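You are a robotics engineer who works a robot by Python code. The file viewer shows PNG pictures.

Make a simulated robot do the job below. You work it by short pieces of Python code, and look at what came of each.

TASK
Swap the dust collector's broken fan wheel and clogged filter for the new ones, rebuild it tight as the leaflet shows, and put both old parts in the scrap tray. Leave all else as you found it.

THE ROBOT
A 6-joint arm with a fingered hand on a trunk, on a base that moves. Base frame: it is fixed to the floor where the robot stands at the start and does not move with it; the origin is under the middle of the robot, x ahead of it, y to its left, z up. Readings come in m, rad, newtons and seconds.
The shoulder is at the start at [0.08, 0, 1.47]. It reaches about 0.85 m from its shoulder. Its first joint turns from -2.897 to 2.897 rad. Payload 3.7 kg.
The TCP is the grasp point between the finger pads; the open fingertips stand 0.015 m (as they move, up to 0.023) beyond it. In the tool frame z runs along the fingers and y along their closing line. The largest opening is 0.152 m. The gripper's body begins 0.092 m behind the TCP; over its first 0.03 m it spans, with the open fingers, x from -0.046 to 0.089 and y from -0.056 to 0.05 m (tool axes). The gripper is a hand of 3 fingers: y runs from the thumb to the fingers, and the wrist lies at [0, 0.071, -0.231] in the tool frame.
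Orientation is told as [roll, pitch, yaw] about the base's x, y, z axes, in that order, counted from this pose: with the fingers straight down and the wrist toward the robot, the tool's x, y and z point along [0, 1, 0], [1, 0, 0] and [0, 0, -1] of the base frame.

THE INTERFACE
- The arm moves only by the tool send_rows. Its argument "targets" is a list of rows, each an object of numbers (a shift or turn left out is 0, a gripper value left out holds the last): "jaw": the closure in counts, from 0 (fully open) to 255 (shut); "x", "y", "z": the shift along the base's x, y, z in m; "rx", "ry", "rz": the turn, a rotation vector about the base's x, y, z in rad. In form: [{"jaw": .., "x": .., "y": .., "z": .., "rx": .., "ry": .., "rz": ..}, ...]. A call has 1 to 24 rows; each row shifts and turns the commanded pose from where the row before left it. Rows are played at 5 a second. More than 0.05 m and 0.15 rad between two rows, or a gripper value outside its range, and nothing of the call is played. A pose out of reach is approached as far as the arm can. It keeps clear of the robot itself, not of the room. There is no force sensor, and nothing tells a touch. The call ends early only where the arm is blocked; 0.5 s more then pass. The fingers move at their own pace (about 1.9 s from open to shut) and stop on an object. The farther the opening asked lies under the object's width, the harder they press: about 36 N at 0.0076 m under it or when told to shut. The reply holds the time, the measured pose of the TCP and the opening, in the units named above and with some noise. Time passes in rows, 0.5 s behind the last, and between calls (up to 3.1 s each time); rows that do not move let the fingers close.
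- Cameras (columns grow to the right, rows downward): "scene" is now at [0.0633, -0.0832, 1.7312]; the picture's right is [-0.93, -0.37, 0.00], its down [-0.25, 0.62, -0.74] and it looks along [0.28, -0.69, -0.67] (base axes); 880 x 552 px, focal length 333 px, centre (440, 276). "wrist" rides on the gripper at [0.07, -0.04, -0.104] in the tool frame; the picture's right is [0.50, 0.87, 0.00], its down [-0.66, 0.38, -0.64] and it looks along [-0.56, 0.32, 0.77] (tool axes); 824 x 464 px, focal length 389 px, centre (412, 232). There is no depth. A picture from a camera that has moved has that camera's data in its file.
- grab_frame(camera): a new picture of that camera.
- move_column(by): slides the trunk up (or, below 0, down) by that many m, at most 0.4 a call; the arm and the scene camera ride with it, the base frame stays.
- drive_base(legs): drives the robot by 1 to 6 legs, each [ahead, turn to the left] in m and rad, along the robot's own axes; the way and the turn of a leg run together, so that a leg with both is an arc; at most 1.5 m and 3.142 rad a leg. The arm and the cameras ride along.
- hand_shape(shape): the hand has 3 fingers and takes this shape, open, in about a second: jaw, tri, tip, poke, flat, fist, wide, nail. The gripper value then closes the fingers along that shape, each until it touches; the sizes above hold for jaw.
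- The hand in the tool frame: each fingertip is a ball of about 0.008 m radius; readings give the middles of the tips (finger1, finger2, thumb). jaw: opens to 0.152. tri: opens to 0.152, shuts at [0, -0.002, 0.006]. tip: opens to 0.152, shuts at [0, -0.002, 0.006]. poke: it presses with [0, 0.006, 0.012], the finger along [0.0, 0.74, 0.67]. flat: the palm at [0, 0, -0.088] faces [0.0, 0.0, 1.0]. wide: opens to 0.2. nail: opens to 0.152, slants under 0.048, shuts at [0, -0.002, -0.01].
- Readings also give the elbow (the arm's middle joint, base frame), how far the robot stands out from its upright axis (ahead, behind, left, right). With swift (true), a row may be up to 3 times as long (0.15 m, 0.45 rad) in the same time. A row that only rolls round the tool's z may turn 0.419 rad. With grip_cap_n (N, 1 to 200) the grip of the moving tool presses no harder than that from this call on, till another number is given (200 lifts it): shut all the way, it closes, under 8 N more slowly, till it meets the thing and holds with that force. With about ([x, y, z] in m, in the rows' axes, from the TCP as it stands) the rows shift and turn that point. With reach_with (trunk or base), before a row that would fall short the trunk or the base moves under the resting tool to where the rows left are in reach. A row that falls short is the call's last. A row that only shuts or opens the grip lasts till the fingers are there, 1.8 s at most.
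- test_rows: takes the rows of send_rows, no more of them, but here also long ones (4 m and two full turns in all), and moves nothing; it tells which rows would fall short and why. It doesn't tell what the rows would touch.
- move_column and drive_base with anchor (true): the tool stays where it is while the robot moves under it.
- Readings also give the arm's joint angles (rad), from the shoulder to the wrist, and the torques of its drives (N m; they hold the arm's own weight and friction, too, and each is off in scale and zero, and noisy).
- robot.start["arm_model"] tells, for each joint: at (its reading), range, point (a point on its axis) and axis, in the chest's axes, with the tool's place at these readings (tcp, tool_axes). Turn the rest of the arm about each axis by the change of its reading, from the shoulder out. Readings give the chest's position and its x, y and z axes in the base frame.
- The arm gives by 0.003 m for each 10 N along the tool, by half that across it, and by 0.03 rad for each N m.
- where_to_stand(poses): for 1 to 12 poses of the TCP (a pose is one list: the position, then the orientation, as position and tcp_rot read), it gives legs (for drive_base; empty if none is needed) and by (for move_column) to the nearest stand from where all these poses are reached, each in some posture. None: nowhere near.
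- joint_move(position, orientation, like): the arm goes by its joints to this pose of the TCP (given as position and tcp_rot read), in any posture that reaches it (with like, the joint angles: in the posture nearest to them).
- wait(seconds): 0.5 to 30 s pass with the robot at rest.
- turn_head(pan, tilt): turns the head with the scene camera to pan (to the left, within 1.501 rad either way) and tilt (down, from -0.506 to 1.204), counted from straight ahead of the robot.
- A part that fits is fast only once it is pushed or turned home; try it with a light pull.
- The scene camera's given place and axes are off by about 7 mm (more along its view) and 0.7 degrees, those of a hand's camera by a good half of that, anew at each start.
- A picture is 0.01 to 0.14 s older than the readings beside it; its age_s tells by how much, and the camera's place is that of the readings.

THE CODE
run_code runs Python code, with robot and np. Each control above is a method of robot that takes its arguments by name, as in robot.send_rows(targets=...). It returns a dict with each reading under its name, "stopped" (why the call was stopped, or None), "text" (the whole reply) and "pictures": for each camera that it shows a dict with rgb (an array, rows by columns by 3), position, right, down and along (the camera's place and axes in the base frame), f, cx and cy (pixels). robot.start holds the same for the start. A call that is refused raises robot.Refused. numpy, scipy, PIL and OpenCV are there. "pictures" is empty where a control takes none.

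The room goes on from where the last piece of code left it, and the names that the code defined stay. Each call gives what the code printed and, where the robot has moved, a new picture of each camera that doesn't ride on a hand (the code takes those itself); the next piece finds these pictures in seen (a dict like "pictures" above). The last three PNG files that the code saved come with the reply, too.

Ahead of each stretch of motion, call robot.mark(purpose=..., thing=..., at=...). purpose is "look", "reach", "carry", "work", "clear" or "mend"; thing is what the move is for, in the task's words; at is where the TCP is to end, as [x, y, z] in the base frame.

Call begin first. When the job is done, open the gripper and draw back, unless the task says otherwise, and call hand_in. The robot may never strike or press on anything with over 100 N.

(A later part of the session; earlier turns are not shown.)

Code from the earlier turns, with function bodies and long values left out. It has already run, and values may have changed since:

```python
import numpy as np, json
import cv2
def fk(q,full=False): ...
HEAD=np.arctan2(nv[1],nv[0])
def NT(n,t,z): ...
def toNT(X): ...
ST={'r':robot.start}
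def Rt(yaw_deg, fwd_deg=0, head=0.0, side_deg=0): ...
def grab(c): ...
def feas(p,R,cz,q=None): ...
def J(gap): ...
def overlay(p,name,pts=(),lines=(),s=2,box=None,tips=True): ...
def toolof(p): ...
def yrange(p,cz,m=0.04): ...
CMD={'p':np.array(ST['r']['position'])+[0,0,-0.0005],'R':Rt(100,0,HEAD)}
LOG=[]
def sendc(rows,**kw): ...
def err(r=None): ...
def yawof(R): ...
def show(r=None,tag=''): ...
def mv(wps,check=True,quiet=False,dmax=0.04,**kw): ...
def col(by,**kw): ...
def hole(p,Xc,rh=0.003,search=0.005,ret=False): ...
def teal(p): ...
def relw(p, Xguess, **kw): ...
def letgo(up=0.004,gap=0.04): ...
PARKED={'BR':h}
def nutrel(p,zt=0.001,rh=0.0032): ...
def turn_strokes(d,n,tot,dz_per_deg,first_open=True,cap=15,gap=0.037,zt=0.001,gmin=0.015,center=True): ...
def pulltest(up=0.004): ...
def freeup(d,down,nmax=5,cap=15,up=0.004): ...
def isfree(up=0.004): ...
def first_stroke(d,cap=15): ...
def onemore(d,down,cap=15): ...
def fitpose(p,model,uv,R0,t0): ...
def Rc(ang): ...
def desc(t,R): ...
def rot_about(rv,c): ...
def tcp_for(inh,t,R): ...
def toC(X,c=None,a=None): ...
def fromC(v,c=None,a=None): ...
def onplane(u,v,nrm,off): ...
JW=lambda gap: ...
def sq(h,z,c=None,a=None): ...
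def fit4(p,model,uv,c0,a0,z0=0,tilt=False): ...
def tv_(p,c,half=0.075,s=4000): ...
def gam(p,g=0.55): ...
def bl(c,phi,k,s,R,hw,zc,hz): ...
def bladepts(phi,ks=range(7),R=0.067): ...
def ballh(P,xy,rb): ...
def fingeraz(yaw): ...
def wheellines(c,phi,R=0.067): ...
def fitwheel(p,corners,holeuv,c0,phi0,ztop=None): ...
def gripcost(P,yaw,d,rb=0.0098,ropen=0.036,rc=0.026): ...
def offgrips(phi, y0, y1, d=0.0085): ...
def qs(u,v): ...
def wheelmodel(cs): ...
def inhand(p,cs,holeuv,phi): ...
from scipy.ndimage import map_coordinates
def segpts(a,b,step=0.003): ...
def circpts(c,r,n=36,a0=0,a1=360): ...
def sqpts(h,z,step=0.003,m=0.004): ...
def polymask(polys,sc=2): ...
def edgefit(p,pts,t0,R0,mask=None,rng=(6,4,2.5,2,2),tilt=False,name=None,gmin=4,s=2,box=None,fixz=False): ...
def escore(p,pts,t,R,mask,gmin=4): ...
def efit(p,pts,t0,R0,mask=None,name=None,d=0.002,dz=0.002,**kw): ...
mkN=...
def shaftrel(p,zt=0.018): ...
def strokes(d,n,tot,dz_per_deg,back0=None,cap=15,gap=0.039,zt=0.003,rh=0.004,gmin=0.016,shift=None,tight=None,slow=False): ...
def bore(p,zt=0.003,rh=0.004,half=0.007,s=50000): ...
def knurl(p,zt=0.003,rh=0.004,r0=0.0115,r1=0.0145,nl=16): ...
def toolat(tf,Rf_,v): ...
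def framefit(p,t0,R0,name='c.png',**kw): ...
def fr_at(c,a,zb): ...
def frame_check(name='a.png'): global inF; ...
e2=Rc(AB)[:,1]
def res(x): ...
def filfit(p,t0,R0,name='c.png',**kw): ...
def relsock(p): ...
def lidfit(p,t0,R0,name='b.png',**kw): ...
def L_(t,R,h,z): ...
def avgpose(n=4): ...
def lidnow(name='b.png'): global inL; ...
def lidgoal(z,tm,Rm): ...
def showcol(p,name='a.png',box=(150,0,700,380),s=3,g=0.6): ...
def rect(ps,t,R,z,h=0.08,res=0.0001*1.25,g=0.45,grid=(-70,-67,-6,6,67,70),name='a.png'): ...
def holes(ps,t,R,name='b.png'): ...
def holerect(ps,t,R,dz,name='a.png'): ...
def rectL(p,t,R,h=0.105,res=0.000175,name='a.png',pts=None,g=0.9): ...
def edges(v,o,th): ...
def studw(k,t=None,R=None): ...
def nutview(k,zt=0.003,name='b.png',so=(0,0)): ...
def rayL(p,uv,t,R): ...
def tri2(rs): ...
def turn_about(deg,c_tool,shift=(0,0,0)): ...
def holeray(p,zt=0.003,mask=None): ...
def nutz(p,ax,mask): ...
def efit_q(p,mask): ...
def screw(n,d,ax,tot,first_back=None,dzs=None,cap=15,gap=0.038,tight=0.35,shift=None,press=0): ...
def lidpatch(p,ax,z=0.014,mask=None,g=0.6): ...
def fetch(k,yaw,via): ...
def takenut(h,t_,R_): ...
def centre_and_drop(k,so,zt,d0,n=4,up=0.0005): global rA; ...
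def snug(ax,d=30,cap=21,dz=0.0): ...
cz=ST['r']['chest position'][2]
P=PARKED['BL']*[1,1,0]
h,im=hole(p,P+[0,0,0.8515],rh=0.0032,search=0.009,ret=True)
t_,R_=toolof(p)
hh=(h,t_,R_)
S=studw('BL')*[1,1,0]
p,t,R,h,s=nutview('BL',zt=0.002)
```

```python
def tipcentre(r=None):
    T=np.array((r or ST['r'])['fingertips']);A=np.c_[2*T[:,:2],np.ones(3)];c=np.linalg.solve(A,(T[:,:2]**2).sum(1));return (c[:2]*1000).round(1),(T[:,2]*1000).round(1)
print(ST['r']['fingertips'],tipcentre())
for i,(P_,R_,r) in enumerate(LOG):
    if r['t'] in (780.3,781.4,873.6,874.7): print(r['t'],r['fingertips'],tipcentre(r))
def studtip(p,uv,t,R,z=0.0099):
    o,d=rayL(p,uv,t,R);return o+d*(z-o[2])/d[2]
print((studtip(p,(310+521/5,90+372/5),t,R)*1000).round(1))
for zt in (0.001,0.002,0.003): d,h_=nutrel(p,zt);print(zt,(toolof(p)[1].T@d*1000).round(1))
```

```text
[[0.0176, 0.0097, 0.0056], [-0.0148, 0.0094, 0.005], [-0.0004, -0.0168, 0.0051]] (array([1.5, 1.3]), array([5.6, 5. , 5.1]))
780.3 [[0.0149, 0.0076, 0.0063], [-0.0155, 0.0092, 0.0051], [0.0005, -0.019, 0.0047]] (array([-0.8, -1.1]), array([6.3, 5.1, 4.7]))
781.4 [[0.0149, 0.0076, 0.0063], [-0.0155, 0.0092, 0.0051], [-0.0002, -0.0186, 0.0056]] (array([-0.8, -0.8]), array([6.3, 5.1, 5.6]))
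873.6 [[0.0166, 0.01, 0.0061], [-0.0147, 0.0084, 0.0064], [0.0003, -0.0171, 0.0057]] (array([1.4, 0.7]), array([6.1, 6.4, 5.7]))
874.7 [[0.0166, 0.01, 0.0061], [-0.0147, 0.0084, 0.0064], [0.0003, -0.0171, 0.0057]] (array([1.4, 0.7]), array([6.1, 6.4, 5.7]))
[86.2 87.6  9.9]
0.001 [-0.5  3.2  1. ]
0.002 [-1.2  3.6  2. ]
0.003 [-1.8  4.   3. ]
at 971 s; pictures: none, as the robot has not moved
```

```python
SO=(0.0002,0.0014);ZT=0.0013
mv([dict(p=CMD['p']+NT(0.0005,-0.0018,-0.0195),d=0.007)]);rA=ST['r']
p,t,R,h,s=nutview('BL',zt=ZT,so=SO,name=None)
d=centre_and_drop('BL',SO,ZT,h-s,up=-0.0008 if (h-s)[2]>0.0265 else 0.0003,n=5)
```

```text
t 972.4 NT [ 0.9196 -0.2038  0.9712] yaw 163.9 err mm [ 3.7  3.8 -3.3] deg [-0.1 -0.2 -0.1] gap 0.0205 tau [0.19, 17.3, -0.27, 6.16, -0.17, 0.81, -0.21]
pos [ 0.8074 -0.2616  0.9456] ang -17.3 tilt(front up, left up) -0.0 0.0 n 215 med 0.25 score 13.49
nut in tool [-0.7  3.3  1.3] nut top rel stud base (n,t,z) [-0.4  1.1 24.8]
 t 973.1 NT [ 0.9186 -0.2047  0.973 ] yaw 163.9 err mm [ 2.3  4.  -1.8] deg [-0.2 -0.3 -0.1] gap 0.0205 tau [-0.02, 18.33, -0.29, 5.74, -0.16, 0.78, -0.18]
pos [ 0.8089 -0.2625  0.9458] ang -17.3 tilt(front up, left up) -0.0 0.0 n 217 med 0.25 score 13.53
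nut in tool [-0.7  3.3  1.3] nut top rel stud base (n,t,z) [-0.4  0.8 25.7]
 t 973.8 NT [ 0.9195 -0.2049  0.9723] yaw 163.9 err mm [ 2.9  4.5 -2.5] deg [-0.2 -0.3 -0.1] gap 0.0204 tau [-0.25, 17.51, -0.24, 6.0, -0.15, 0.76, -0.17]
pos [ 0.8085 -0.2616  0.9444] ang -17.3 tilt(front up, left up) -0.0 0.0 n 214 med 0.24 score 13.33
nut in tool [-0.7  3.3  1.3] nut top rel stud base (n,t,z) [-0.3 -0.3 25.7]
 t 974.5 NT [ 0.9196 -0.2062  0.9716] yaw 163.9 err mm [ 2.9  3.  -0.7] deg [-0.2 -0.3 -0.1] gap 0.0204 tau [0.02, 17.57, -0.23, 5.86, -0.15, 0.78, -0.18]
[ 0.2 -0.1 -0.3]
pos [ 0.8079 -0.2617  0.9462] ang -17.3 tilt(front up, left up) -0.0 0.0 n 217 med 0.25 score 13.24
nut in tool [-0.7  3.2  1.3] nut top rel stud base (n,t,z) [-0.1 -0.2 24.1]
 t 975.2 NT [ 0.9201 -0.2053  0.9689] yaw 163.9 err mm [ 3.3  3.9 -0.9] deg [-0.2 -0.3 -0.1] gap 0.0205 tau [0.09, 17.42, -0.31, 5.97, -0.15, 0.77, -0.17]
[ 0.1 -0.1 -0.2]
pos [ 0.8085 -0.2628  0.9455] ang -17.3 tilt(front up, left up) -0.0 0.0 n 211 med 0.25 score 13.51
nut in tool [-0.7  3.2  1.3] nut top rel stud base (n,t,z) [-0.  -0.2 22.4]
 t 975.9 NT [ 0.9191 -0.2065  0.967 ] yaw 163.9 err mm [ 2.4  2.6 -0.3] deg [-0.2 -0.3 -0.1] gap 0.0204 tau [-0.04, 17.3, -0.29, 5.85, -0.19, 0.86, -0.16]
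[ 0.7 -0.2 -0.8]
pos [ 0.8081 -0.2628  0.9443] ang -17.2 tilt(front up, left up) -0.0 0.0 n 211 med 0.24 score 13.58
nut in tool [-0.7  3.2  1.3] nut top rel stud base (n,t,z) [-0.9 -0.1 20.2]
 t 976.6 NT [ 0.9195 -0.2056  0.9638] yaw 163.9 err mm [ 2.3  3.4 -1. ] deg [-0.2 -0.3 -0.1] gap 0.0207 tau [-0.08, 17.29, -0.33, 5.79, -0.19, 0.64, -0.25]
[-0.6 -0.3 -0.2]
pos [ 0.8083 -0.2622  0.9443] ang -17.2 tilt(front up, left up) -0.0 0.0 n 205 med 0.25 score 13.61
nut in tool [-0.8  3.2  1.3] nut top rel stud base (n,t,z) [-0.2  0.1 16.7]
at 977 s; pictures: scene, b.png
```

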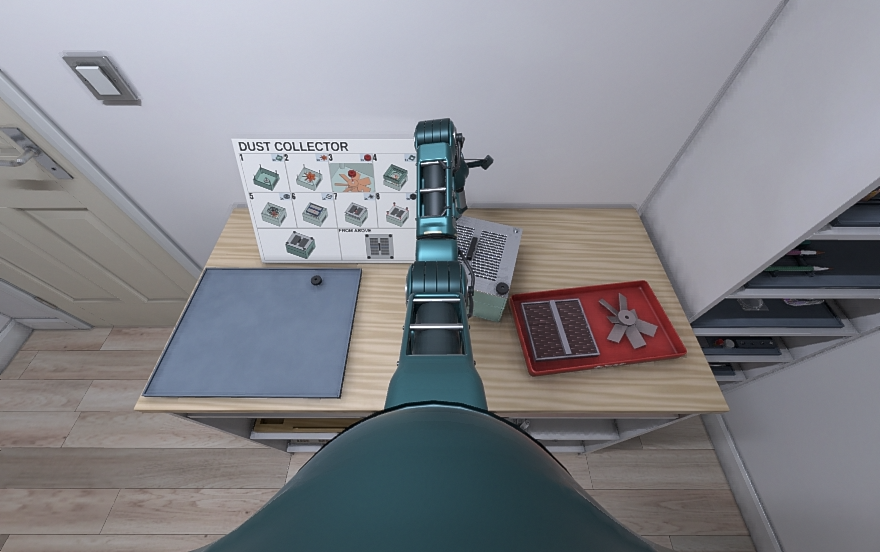

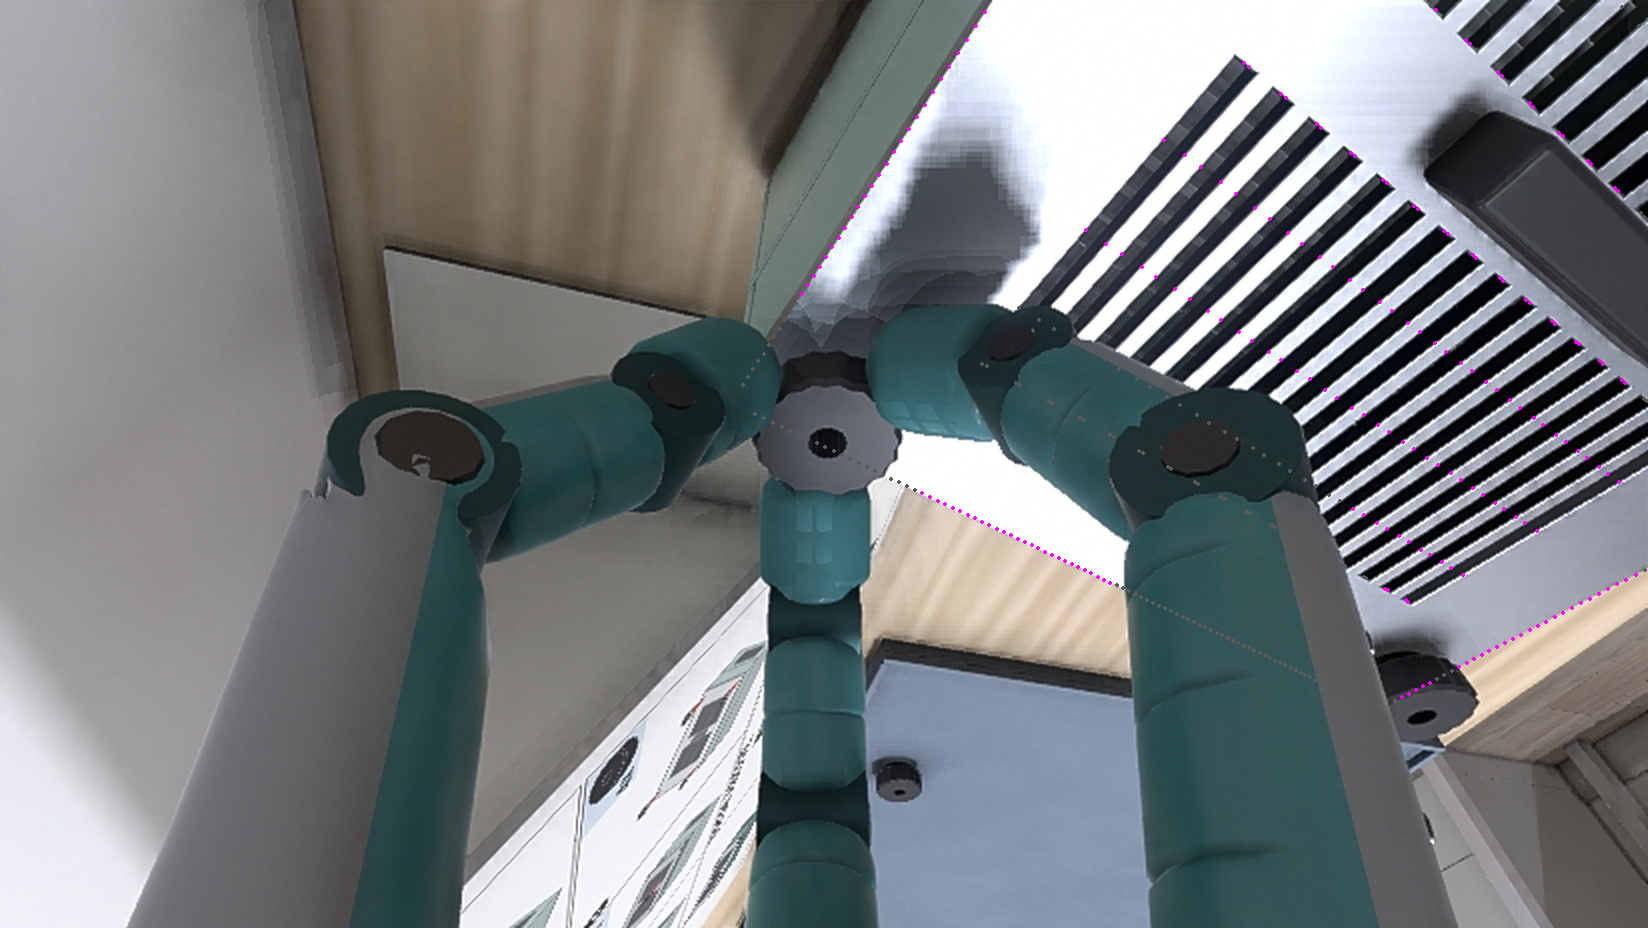

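```python
robot.mark(purpose='work',thing='thumb nut',at=list(map(float,S+[0,0,0.962])))
AXBL=(0.0862,0.0873);c_=np.array([0.0007,0.0021,0])
r=turn_about(-60,c_,NT(0,0,-0.001))
p=grab('wrist');X,tl,Xw=nutz(p,AXBL,mkN);print((X*1000).round(1),(tl*1000).round(1))
print(feas(CMD['p']+CMD['R']@c_,CMD['R'],1.283)[0],feas(CMD['p']+CMD['R']@c_,Rt(167,0,HEAD),1.283)[0],toNT(CMD['p']+CMD['R']@c_))
```

```text
t 978.8 NT [ 0.9191 -0.2075  0.9626] yaw 103.6 err mm [ 2.9  3.4 -1.2] deg [-0.1  0.2 -0.4] gap 0.0208 tau [0.12, 18.84, -0.27, 5.56, -0.64, 0.41, -0.14]
[86.5 87.2 16.3] [87.5 83.8 17.5]
0.31 0.06 [ 0.915  -0.2091  0.9638]
at 979 s; pictures: scene
```

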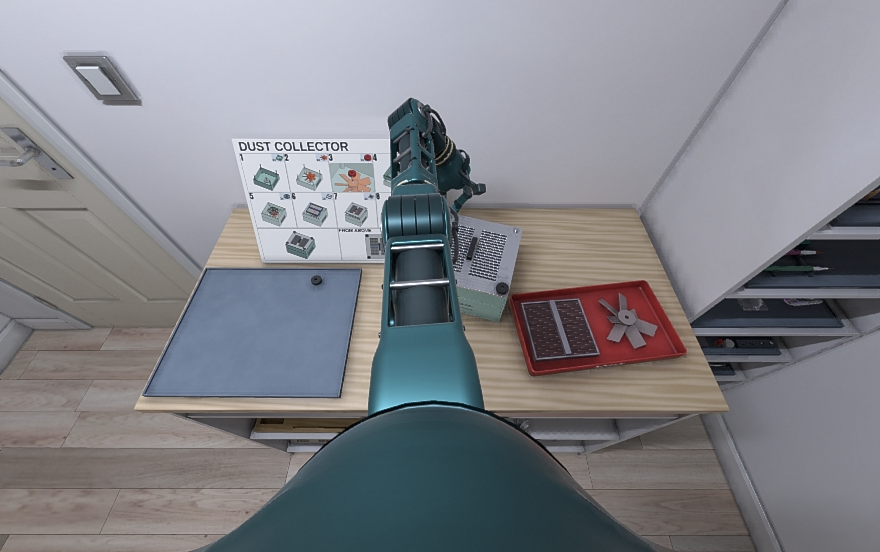

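```python
pc_=CMD['p']+CMD['R']@c_
print([(y,feas(pc_,Rt(y,0,HEAD),1.283)[0]) for y in (98,99,100,101,102,168,169)])
tot=screw(7,66,AXBL,60,first_back=64,dzs=0.00005,shift=CMD['R']@c_,tight=0.3)
```

```text
[(98, np.float64(0.0)), (99, np.float64(0.13)), (100, np.float64(0.18)), (101, np.float64(0.22)), (102, np.float64(0.25)), (168, np.float64(0.04)), (169, np.float64(0.02))]
126 nut [86.4 87.1 16.1] tool [85.2 85.8 17.6] err [ 2.5  3.9 -0.3] [-0.2   0.13 -0.14] gap 0.0214 tau [0.27, 17.73, -0.14, 5.51, -0.58, -0.23, -0.4] lid pos [ 0.8092 -0.2617  0.9452] ang -17.1 
192 nut [86.5 87.1 16. ] tool [84.8 84.3 17.1] err [ 0.2  2.1 -0.7] [ 0.02 -0.11 -0.31] gap 0.0198 tau [-1.5, 20.34, -0.13, 5.97, -0.24, 0.56, 0.04] lid pos [ 0.8099 -0.2617  0.9447] ang -17.5 
258 nut [86.4 87.2 15.7] tool [85.2 84.6 16.6] err [ 2.3  3.2 -1.1] [ 0.01  0.24 -0.2 ] gap 0.0203 tau [0.1, 20.03, -0.07, 6.97, -0.61, 0.77, 0.03] lid pos [ 0.8091 -0.2615  0.9467] ang -17.4 
324 nut [86.5 87.1 15.6] tool [85.2 84.6 17.4] err [1.3 3.5 0.3] [-0.06 -0.01 -0.26] gap 0.0184 tau [-0.03, 20.0, -0.31, 6.65, -0.52, 0.56, -0.03] lid pos [ 0.8102 -0.2631  0.9455] ang -17.4 
390 nut [86.5 87.1 15.4] tool [85.9 85.1 16.5] err [ 3.1  3.6 -0.7] [-0.25  0.06 -0.14] gap 0.0181 tau [-1.37, 17.83, -0.29, 5.36, -0.26, -0.2, -0.26] lid pos [ 0.8104 -0.2631  0.9441] ang -17.3 
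456 nut [86.5 87.1 15.2] tool [84.9 85.9 17.5] err [0.7 4.  0. ] [-0.16  0.2  -0.03] gap 0.021 tau [0.43, 19.77, -0.18, 5.45, -0.62, 0.4, -0.01] lid pos [ 0.8102 -0.2629  0.9449] ang -17.1 
522 nut [86.3 87.2 15. ] tool [86.1 85.2 16.3] err [ 2.   1.7 -2. ] [-0.08  0.1  -0.37] gap 0.0209 tau [-0.41, 18.78, -0.39, 6.03, -0.43, -0.31, -0.38] lid pos [ 0.8095 -0.2623  0.9458] ang -17.7
at 1012 s; pictures: scene, a.png
```

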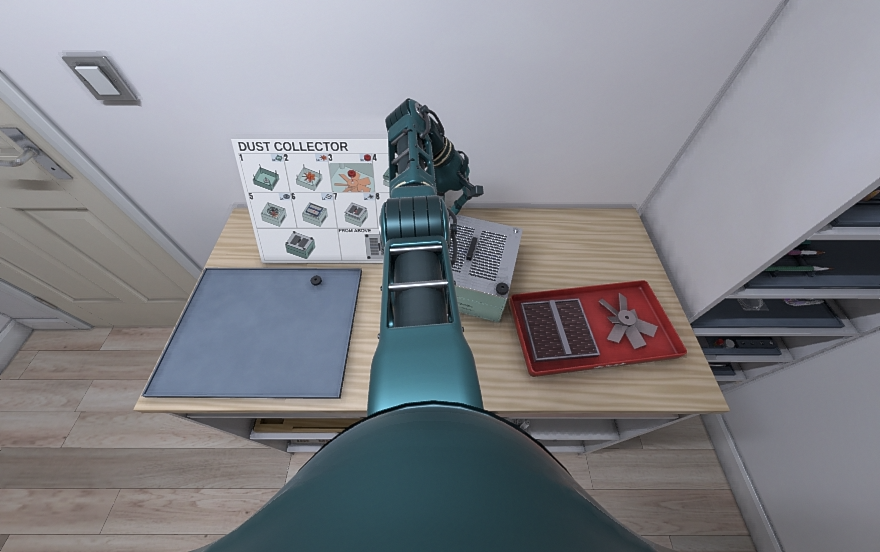

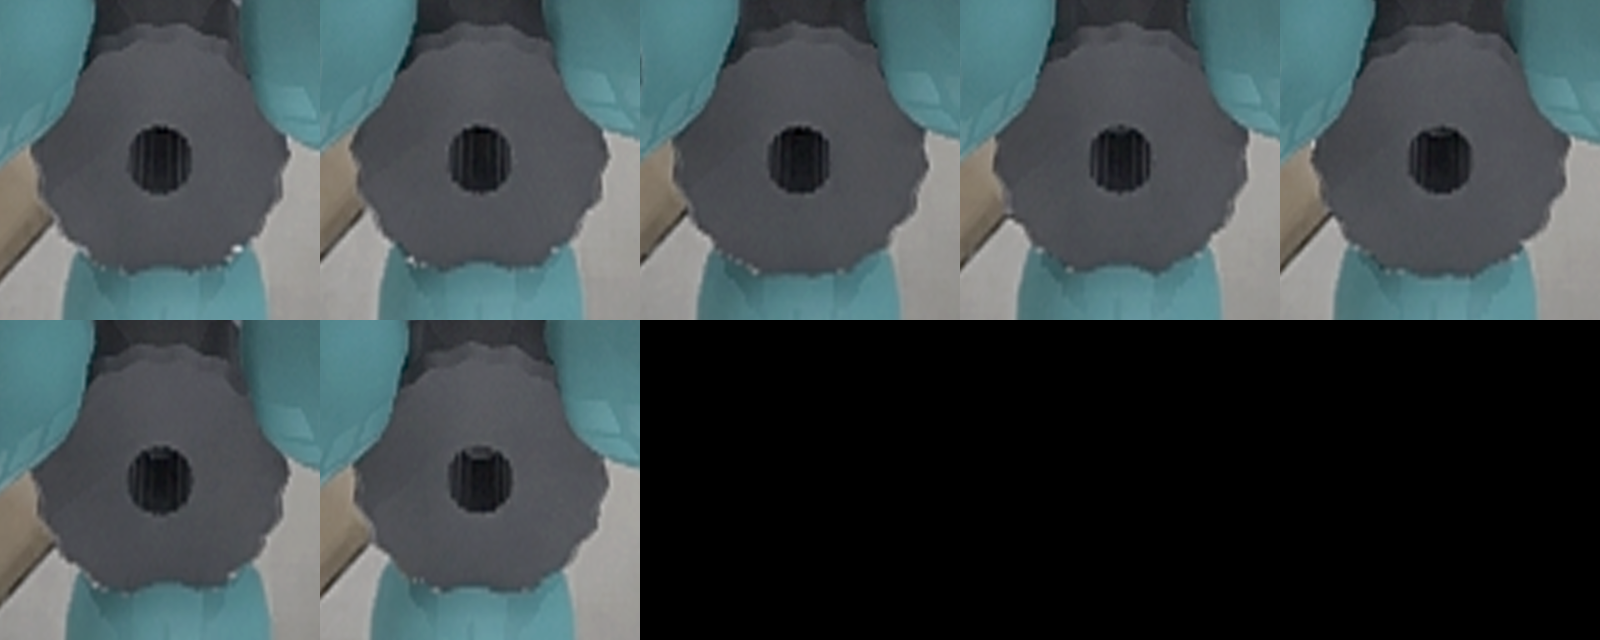

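```python
AXBL=(0.0863,0.087)
tot=screw(9,66,AXBL,tot,dzs=0.00003,shift=0.00075*e2,tight=0.3)
```

```text
588 nut [86.4 87.  15.2] tool [85.7 86.1 16.4] err [ 2.6  2.7 -2. ] [ 0.08 -0.1  -0.08] gap 0.0196 tau [0.18, 19.49, -0.25, 5.63, -0.64, -0.07, -0.34] lid pos [ 0.8107 -0.2635  0.9468] ang -17.2 
654 nut [86.3 87.  14.9] tool [86.4 84.9 16.5] err [ 2.8  0.1 -0.7] [-0.19  0.08 -0.14] gap 0.0211 tau [-1.43, 20.64, -0.15, 6.42, -0.11, 0.56, -0.09] lid pos [ 0.8104 -0.2624  0.946 ] ang -17.2 
720 nut [86.3 87.  14.7] tool [85.  85.6 16.6] err [1.5 2.9 0.1] [-0.09 -0.14  0.09] gap 0.0198 tau [0.17, 20.98, -0.21, 7.0, -0.72, 0.38, -0.16] lid pos [ 0.8109 -0.2625  0.946 ] ang -17.1 
786 nut [86.3 87.  14.5] tool [84.9 85.1 18.2] err [0.6 4.  0.8] [ 0.06  0.25 -0.14] gap 0.0212 tau [-1.41, 20.16, -0.33, 6.25, -0.31, 0.93, 0.11] lid pos [ 0.8103 -0.2613  0.945 ] ang -17.6 
852 nut [86.4 86.9 14.4] tool [86.  85.9 18.6] err [2.3 2.8 1. ] [-0.17 -0.04 -0.2 ] gap 0.0223 tau [-1.04, 19.25, -0.4, 5.78, -0.36, -0.13, -0.32] lid pos [ 0.8105 -0.2622  0.9448] ang -17.2 
918 nut [86.3 87.  14.2] tool [85.7 85.3 17.4] err [ 1.5  2.2 -1. ] [-0.1   0.21 -0.2 ] gap 0.0213 tau [-0.96, 19.74, -0.24, 6.45, -0.33, 0.42, -0.12] lid pos [ 0.8106 -0.2631  0.9451] ang -17.0 
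984 nut [86.3 87.  14. ] tool [85.6 85.7 17.4] err [ 1.6  2.6 -1.1] [ 0.02 -0.11 -0.03] gap 0.0217 tau [-0.99, 19.06, -0.22, 5.84, -0.24, -0.07, -0.31] lid pos [ 0.8105 -0.262   0.9462] ang -17.1 
1050 nut [86.3 87.  13.8] tool [85.5 86.8 17.4] err [2.2 3.6 0.3] [-0.03 -0.12 -0.26] gap 0.0225 tau [0.08, 18.42, -0.39, 4.72, -0.47, 0.31, -0.15] lid pos [ 0.8095 -0.2629  0.945 ] ang -17.1 
1116 nut [87.  86.6 14.2] tool [85.8 85.4 17.4] err [ 0.9  2.5 -0.1] [-0.05  0.22 -0.2 ] gap 0.0217 tau [0.02, 21.03, -0.26, 7.19, -0.78, 0.49, -0.09] lid pos [ 0.8092 -0.2627  0.9438] ang -17.1
at 1056 s; pictures: scene, a.png
```

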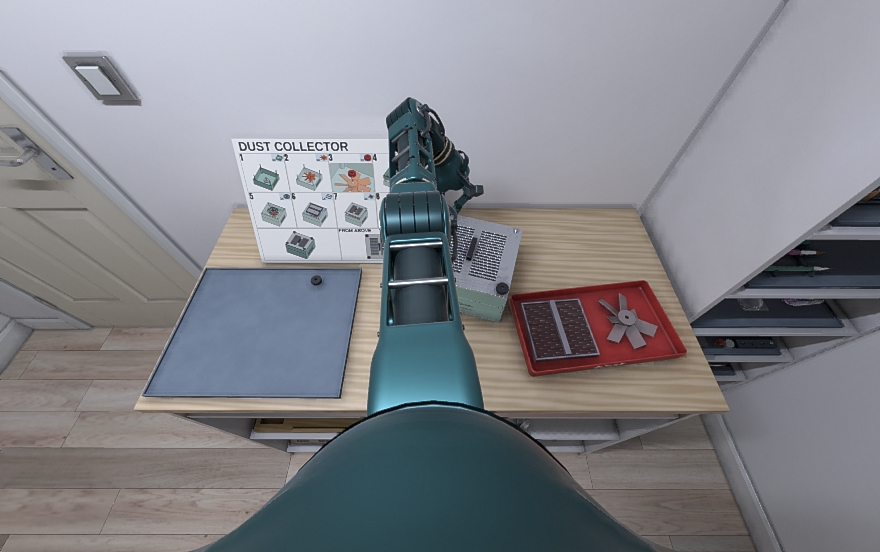

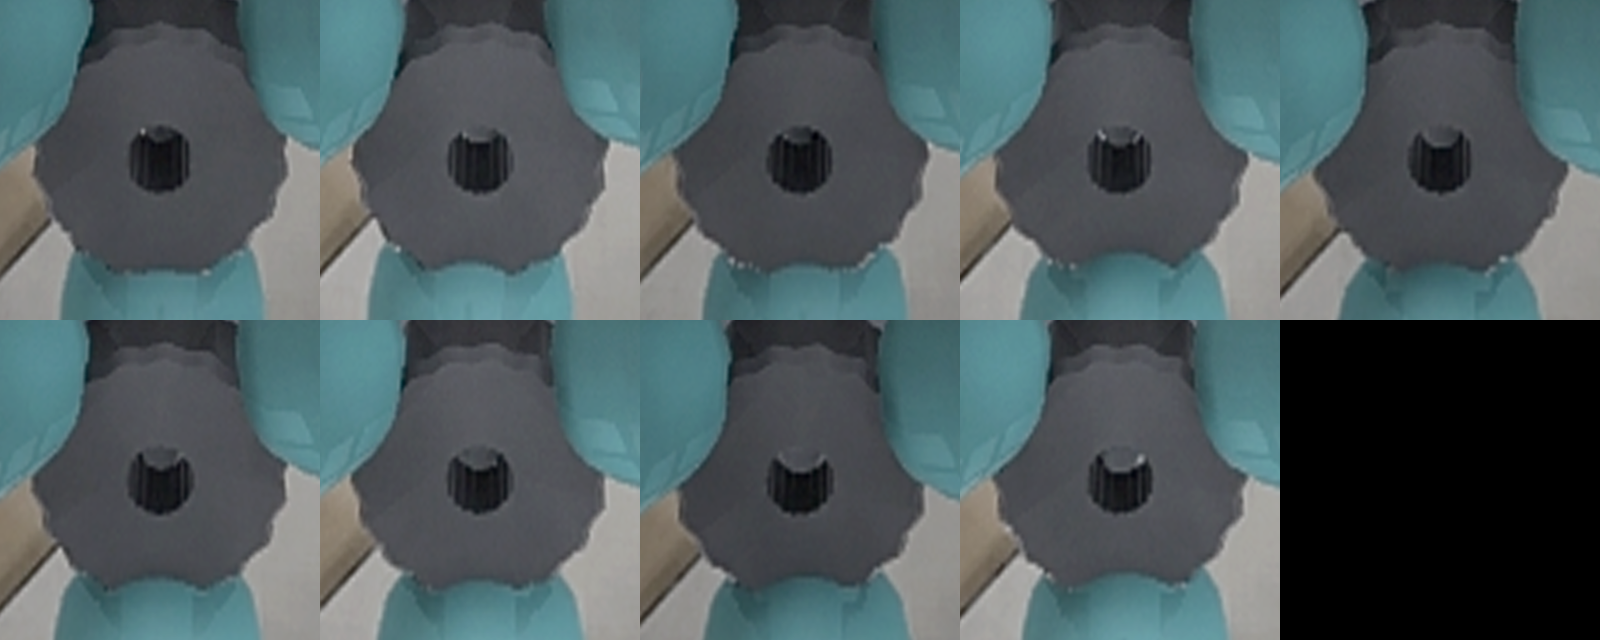

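```python
def tz(r=None): q=(r or ST['r'])['joint torques'];return q[6]-0.4*q[5]
base=np.median([tz(l[2]) for l in LOG[-8:]]);print(base)
for i in range(5):
    tot=screw(1,66,AXBL,tot,dzs=0.0,shift=[0,0,-0.00075] if i==0 else None,tight=0.3);print('  torque rise %.2f'%(tz()-base))
    if tz()-base>0.1 or err()[1][2]>0.3: break
```

```text
-0.28400000000000003
1182 nut [86.9 86.6 14. ] tool [86.8 84.9 17. ] err [ 2.2  1.  -0.3] [-0.22  0.19 -0.26] gap 0.0204 tau [0.31, 18.89, -0.32, 4.88, -0.72, -0.67, -0.47] lid pos [ 0.8092 -0.2616  0.945 ] ang -17.3 
  torque rise 0.08
1248 nut [87.  86.6 14. ] tool [88.8 85.  17.4] err [4.8 1.4 0.5] [-0.36  0.04 -0.03] gap 0.021 tau [-0.93, 19.23, -0.34, 5.5, -0.18, -0.07, -0.13] lid pos [ 0.8097 -0.2614  0.9449] ang -17.3 
  torque rise 0.18
at 1069 s; pictures: scene, a.png
```

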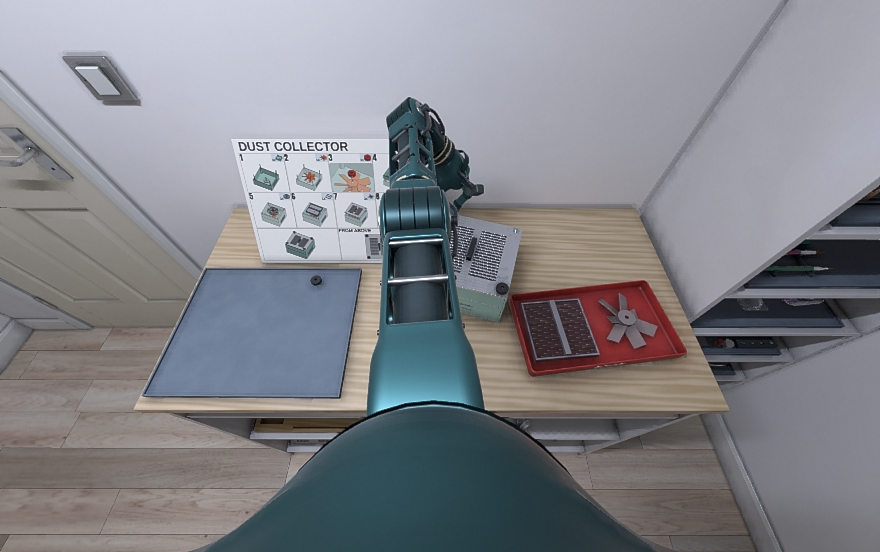

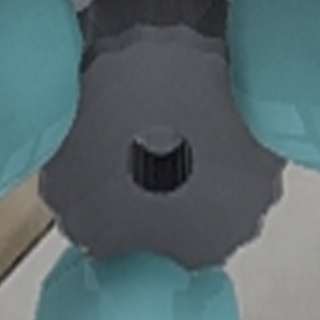

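```python
A_,C_=snug(AXBL,dz=0);print('torque rise',tz(LOG[-2][2])-base)
```

```text
nut [87.  87.  13.5] lid pos [ 0.8084 -0.261   0.9439] ang -17.1 
 t 1073.4 NT [ 0.9189 -0.205   0.962 ] yaw 101.8 err mm [ 3.6  3.4 -1. ] deg [-0.1 -0.1 -0.2] gap 0.0206 tau [1.87, 19.63, -0.41, 5.03, -1.16, -0.34, -0.22]
nut [86.9 86.6 14.1] lid pos [ 0.8097 -0.2616  0.9448] ang -17.3 
 t 1074.6 NT [ 0.9175 -0.2056  0.9637] yaw 101.6 err mm [2.3 2.8 0.7] deg [-0.1 -0.  -0.4] gap 0.0411 tau [-0.25, 18.86, -0.33, 5.71, -0.48, 0.32, -0.19]
nut [87.1 86.5 14. ] lid pos [ 0.8094 -0.2626  0.9463] ang -17.1 
torque rise 0.20000000000000004
at 1075 s; pictures: scene, a.png
```

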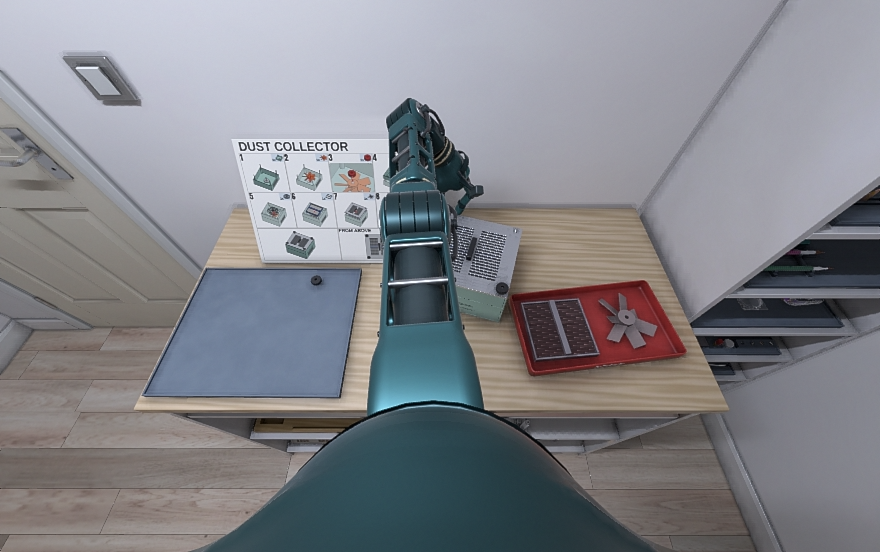

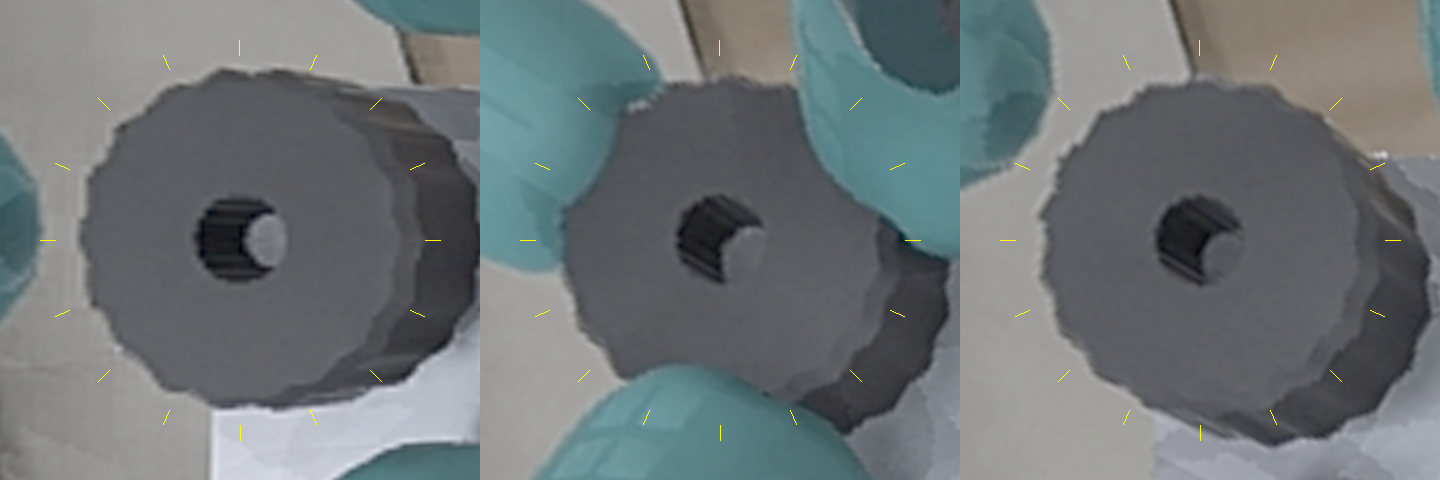

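```python
def mzfac(r):
    q=np.array(r['joint angles']);pp,RR,ps,axs=fk(q,True);return axs[-1][2]-0.4*axs[-2][2]
print('factor',mzfac(LOG[-2][2]))
def phase(I,a0,a1):
    im=cv2.GaussianBlur(np.array(I).astype(np.float32),(0,0),1.5);A=np.radians(np.arange(a0,a1,1.0));rr=np.arange(140,185,0.5)
    v=np.stack([map_coordinates(im[...,c],[240-np.outer(np.sin(A),rr),240+np.outer(np.cos(A),rr)],order=1) for c in range(3)],-1)
    g=np.linalg.norm(v[:,8:]-v[:,:-8],axis=-1);r=rr[4:-4][g.argmax(1)];r=r-np.polyval(np.polyfit(A,r,2),A)
    z=(r*np.exp(-18j*A)).mean();return round(float(np.degrees(-np.angle(z))/18),1),round(abs(z)*2,1)
print(phase(A_,100,220),phase(C_,100,220));C0_=C_
A_,C_=snug(AXBL,cap=26);print('torque rise',tz(LOG[-2][2])-base)
print(phase(A_,100,220),phase(C_,100,220))
```

```text
factor -1.0194176328818891
(-2.2, np.float64(3.0)) (-9.8, np.float64(2.9))
nut [86.9 87.  13.6] lid pos [ 0.8089 -0.2627  0.9446] ang -16.9 
 t 1077.6 NT [ 0.9168 -0.2066  0.9616] yaw 102.2 err mm [ 1.5  1.8 -1.4] deg [-0.1  0.5  0.2] gap 0.0197 tau [-1.21, 20.72, -0.27, 6.51, -0.26, 0.76, 0.36]
nut [86.9 86.6 14. ] lid pos [ 0.8083 -0.2617  0.9453] ang -17.5 
 t 1079.0 NT [ 0.9181 -0.2055  0.9632] yaw 101.7 err mm [2.9 2.8 0.2] deg [ 0.1  0.3 -0.3] gap 0.0405 tau [0.15, 19.26, -0.29, 5.47, -0.52, 0.3, -0.2]
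nut [87.  86.6 14. ] lid pos [ 0.8089 -0.2623  0.9446] ang -17.1 
torque rise 0.33999999999999997
(8.2, np.float64(3.2)) (-9.0, np.float64(2.9))
at 1079 s; pictures: scene, a.png
```

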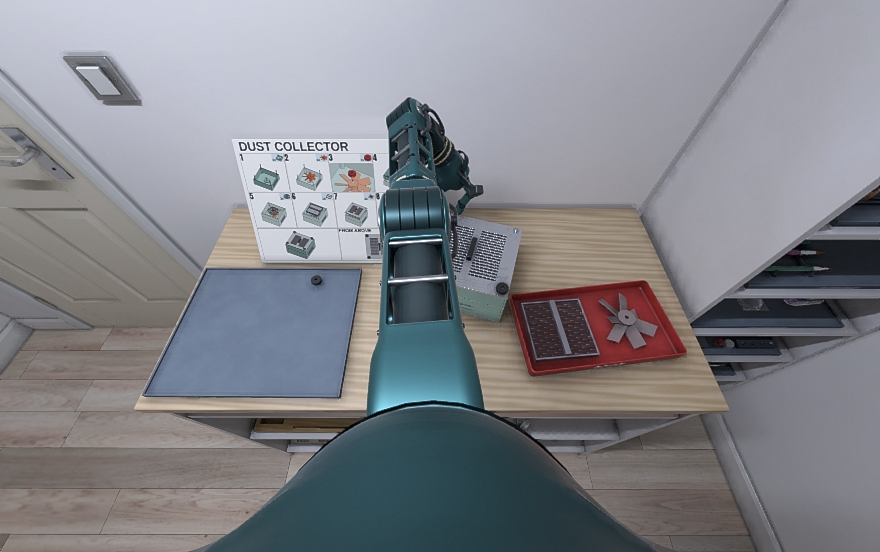

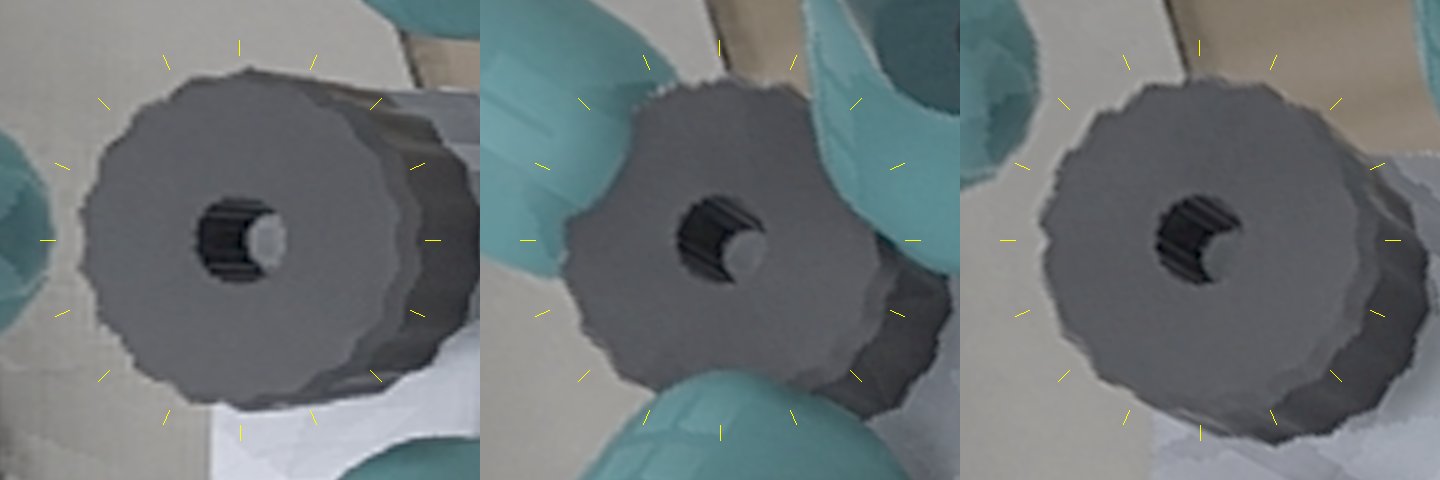

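```python
hh=fetch('BR',149,[dict(p=NT(0.85,-0.18,0.992),R=Rt(122,0,HEAD),jaw=J(0.038)),dict(p=NT(0.795,-0.07,0.985),R=Rt(136,0,HEAD)),dict(p=NT(0.785,0.08,0.92),R=Rt(147,0,HEAD))])
```

```text
t 1082.9 NT [0.7939 0.1191 0.8751] yaw 148.8 err mm [ 2.   4.  -0.9] deg [ 0.   0.2 -0.2] gap 0.0382 tau [0.14, 16.5, -0.28, 6.03, -0.43, 0.35, -0.26]
[0.7953 0.1145 0.8515] [  1.7  -4.2 -22.9]
at 1083 s; pictures: scene, c.png, b.png
```

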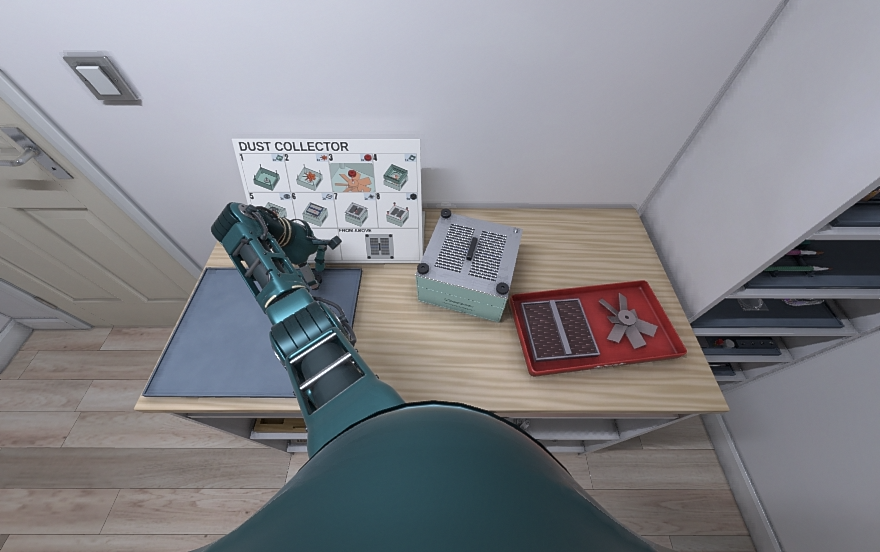

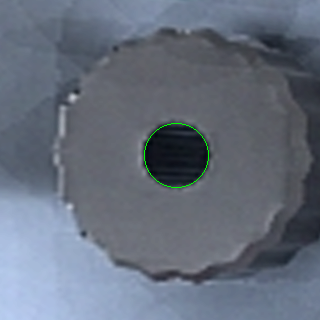

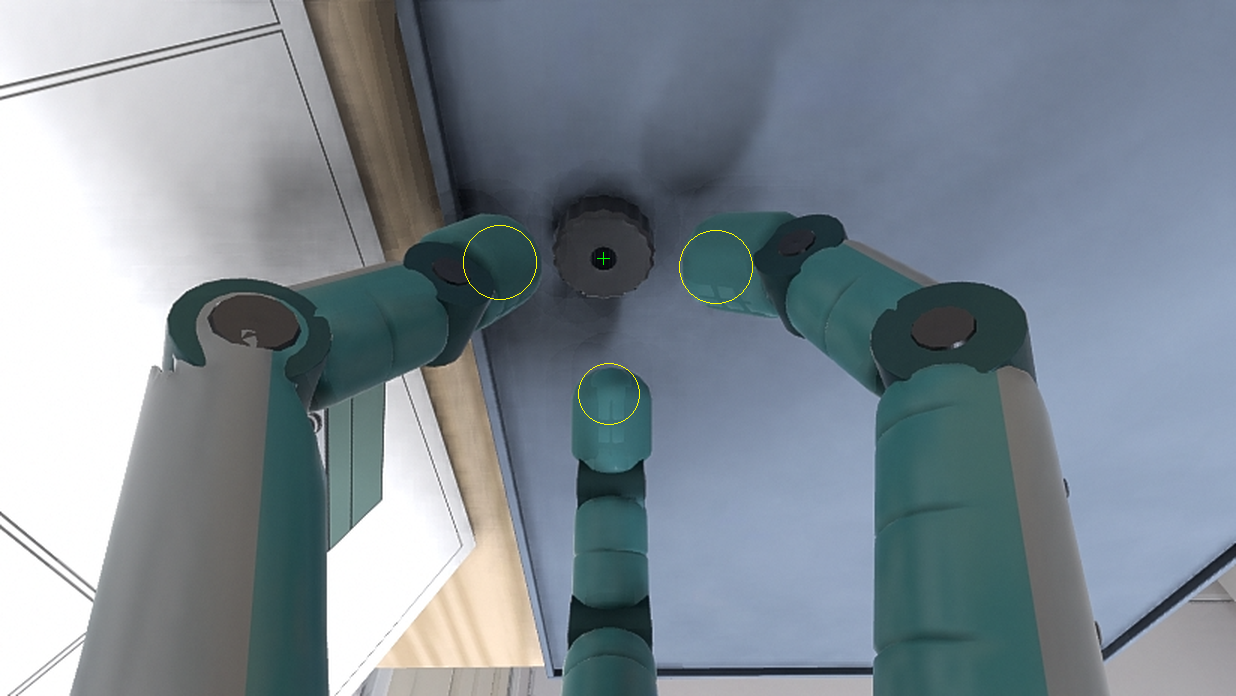

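```python
takenut(*hh)
if ST['r']['finger_gap']>0.0232:
    r=sendc([dict()]);show();print(r['fingertips'])
assert 0.018<ST['r']['finger_gap']<0.027
tLs,RLs=NT(0.8098,-0.2630,0.945),Rc(-17.2)
S=studw('BR')*[1,1,0];print(toNT(S))
robot.mark(purpose='carry',thing='thumb nut',at=list(map(float,S+[0,0,0.966])))
mv([dict(p=CMD['p']+[0,0,0.012]),dict(p=NT(0.785,0.07,0.93)),dict(p=NT(0.80,-0.08,0.996)),dict(p=NT(0.85,-0.31,0.996),R=Rt(148,0,HEAD)),dict(p=S+NT(-0.002,-0.002,0.995),R=Rt(148,0,HEAD),d=0.024)],dmax=0.042)
p,t,R,h,s=nutview('BR',zt=0.002);print(tipcentre())
overlay(gam(p,0.8),'a.png',pts=[h,s,s+[0,0,0.0099]],s=5,box=(310,90,520,290),tips=False)
```

```text
t 1084.2 NT [0.7947 0.1132 0.855 ] yaw 148.8 err mm [1.2 3.5 0.1] deg [ 0.   0.1 -0.2] gap 0.0382 tau [-0.14, 16.48, -0.29, 5.9, -0.5, 0.41, -0.13]
[-1.3  1.9 -2. ]
 t 1085.5 NT [0.7947 0.1132 0.8548] yaw 148.8 err mm [ 1.2  3.5 -0.1] deg [ 0.   0.2 -0.2] gap 0.0212 tau [-0.11, 16.65, -0.31, 5.7, -0.51, 0.42, -0.17]
[[0.0173, 0.0099, 0.005], [-0.014, 0.0075, 0.0045], [0.0006, -0.0156, 0.0053]]
in tool [0.3 2.  2. ]
[ 0.8665 -0.3706  0.    ]
 t 1089.2 NT [ 0.8648 -0.3707  0.9931] yaw 147.9 err mm [ 0.3  1.8 -1.9] deg [ 0.  -0.  -0.1] gap 0.0212 tau [0.01, 16.69, -0.31, 6.01, -0.21, 0.86, -0.19]
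pos [ 0.8084 -0.2613  0.9441] ang -17.3 tilt(front up, left up) -0.0 0.0 n 386 med 0.22 score 11.62
nut in tool [0.1 2.  2. ] nut top rel stud base (n,t,z) [-2.1 -0.7 45.9]
(array([2.2, 1.6]), array([5. , 4.5, 5.3]))
at 1089 s; pictures: scene, b.png, a.png
```

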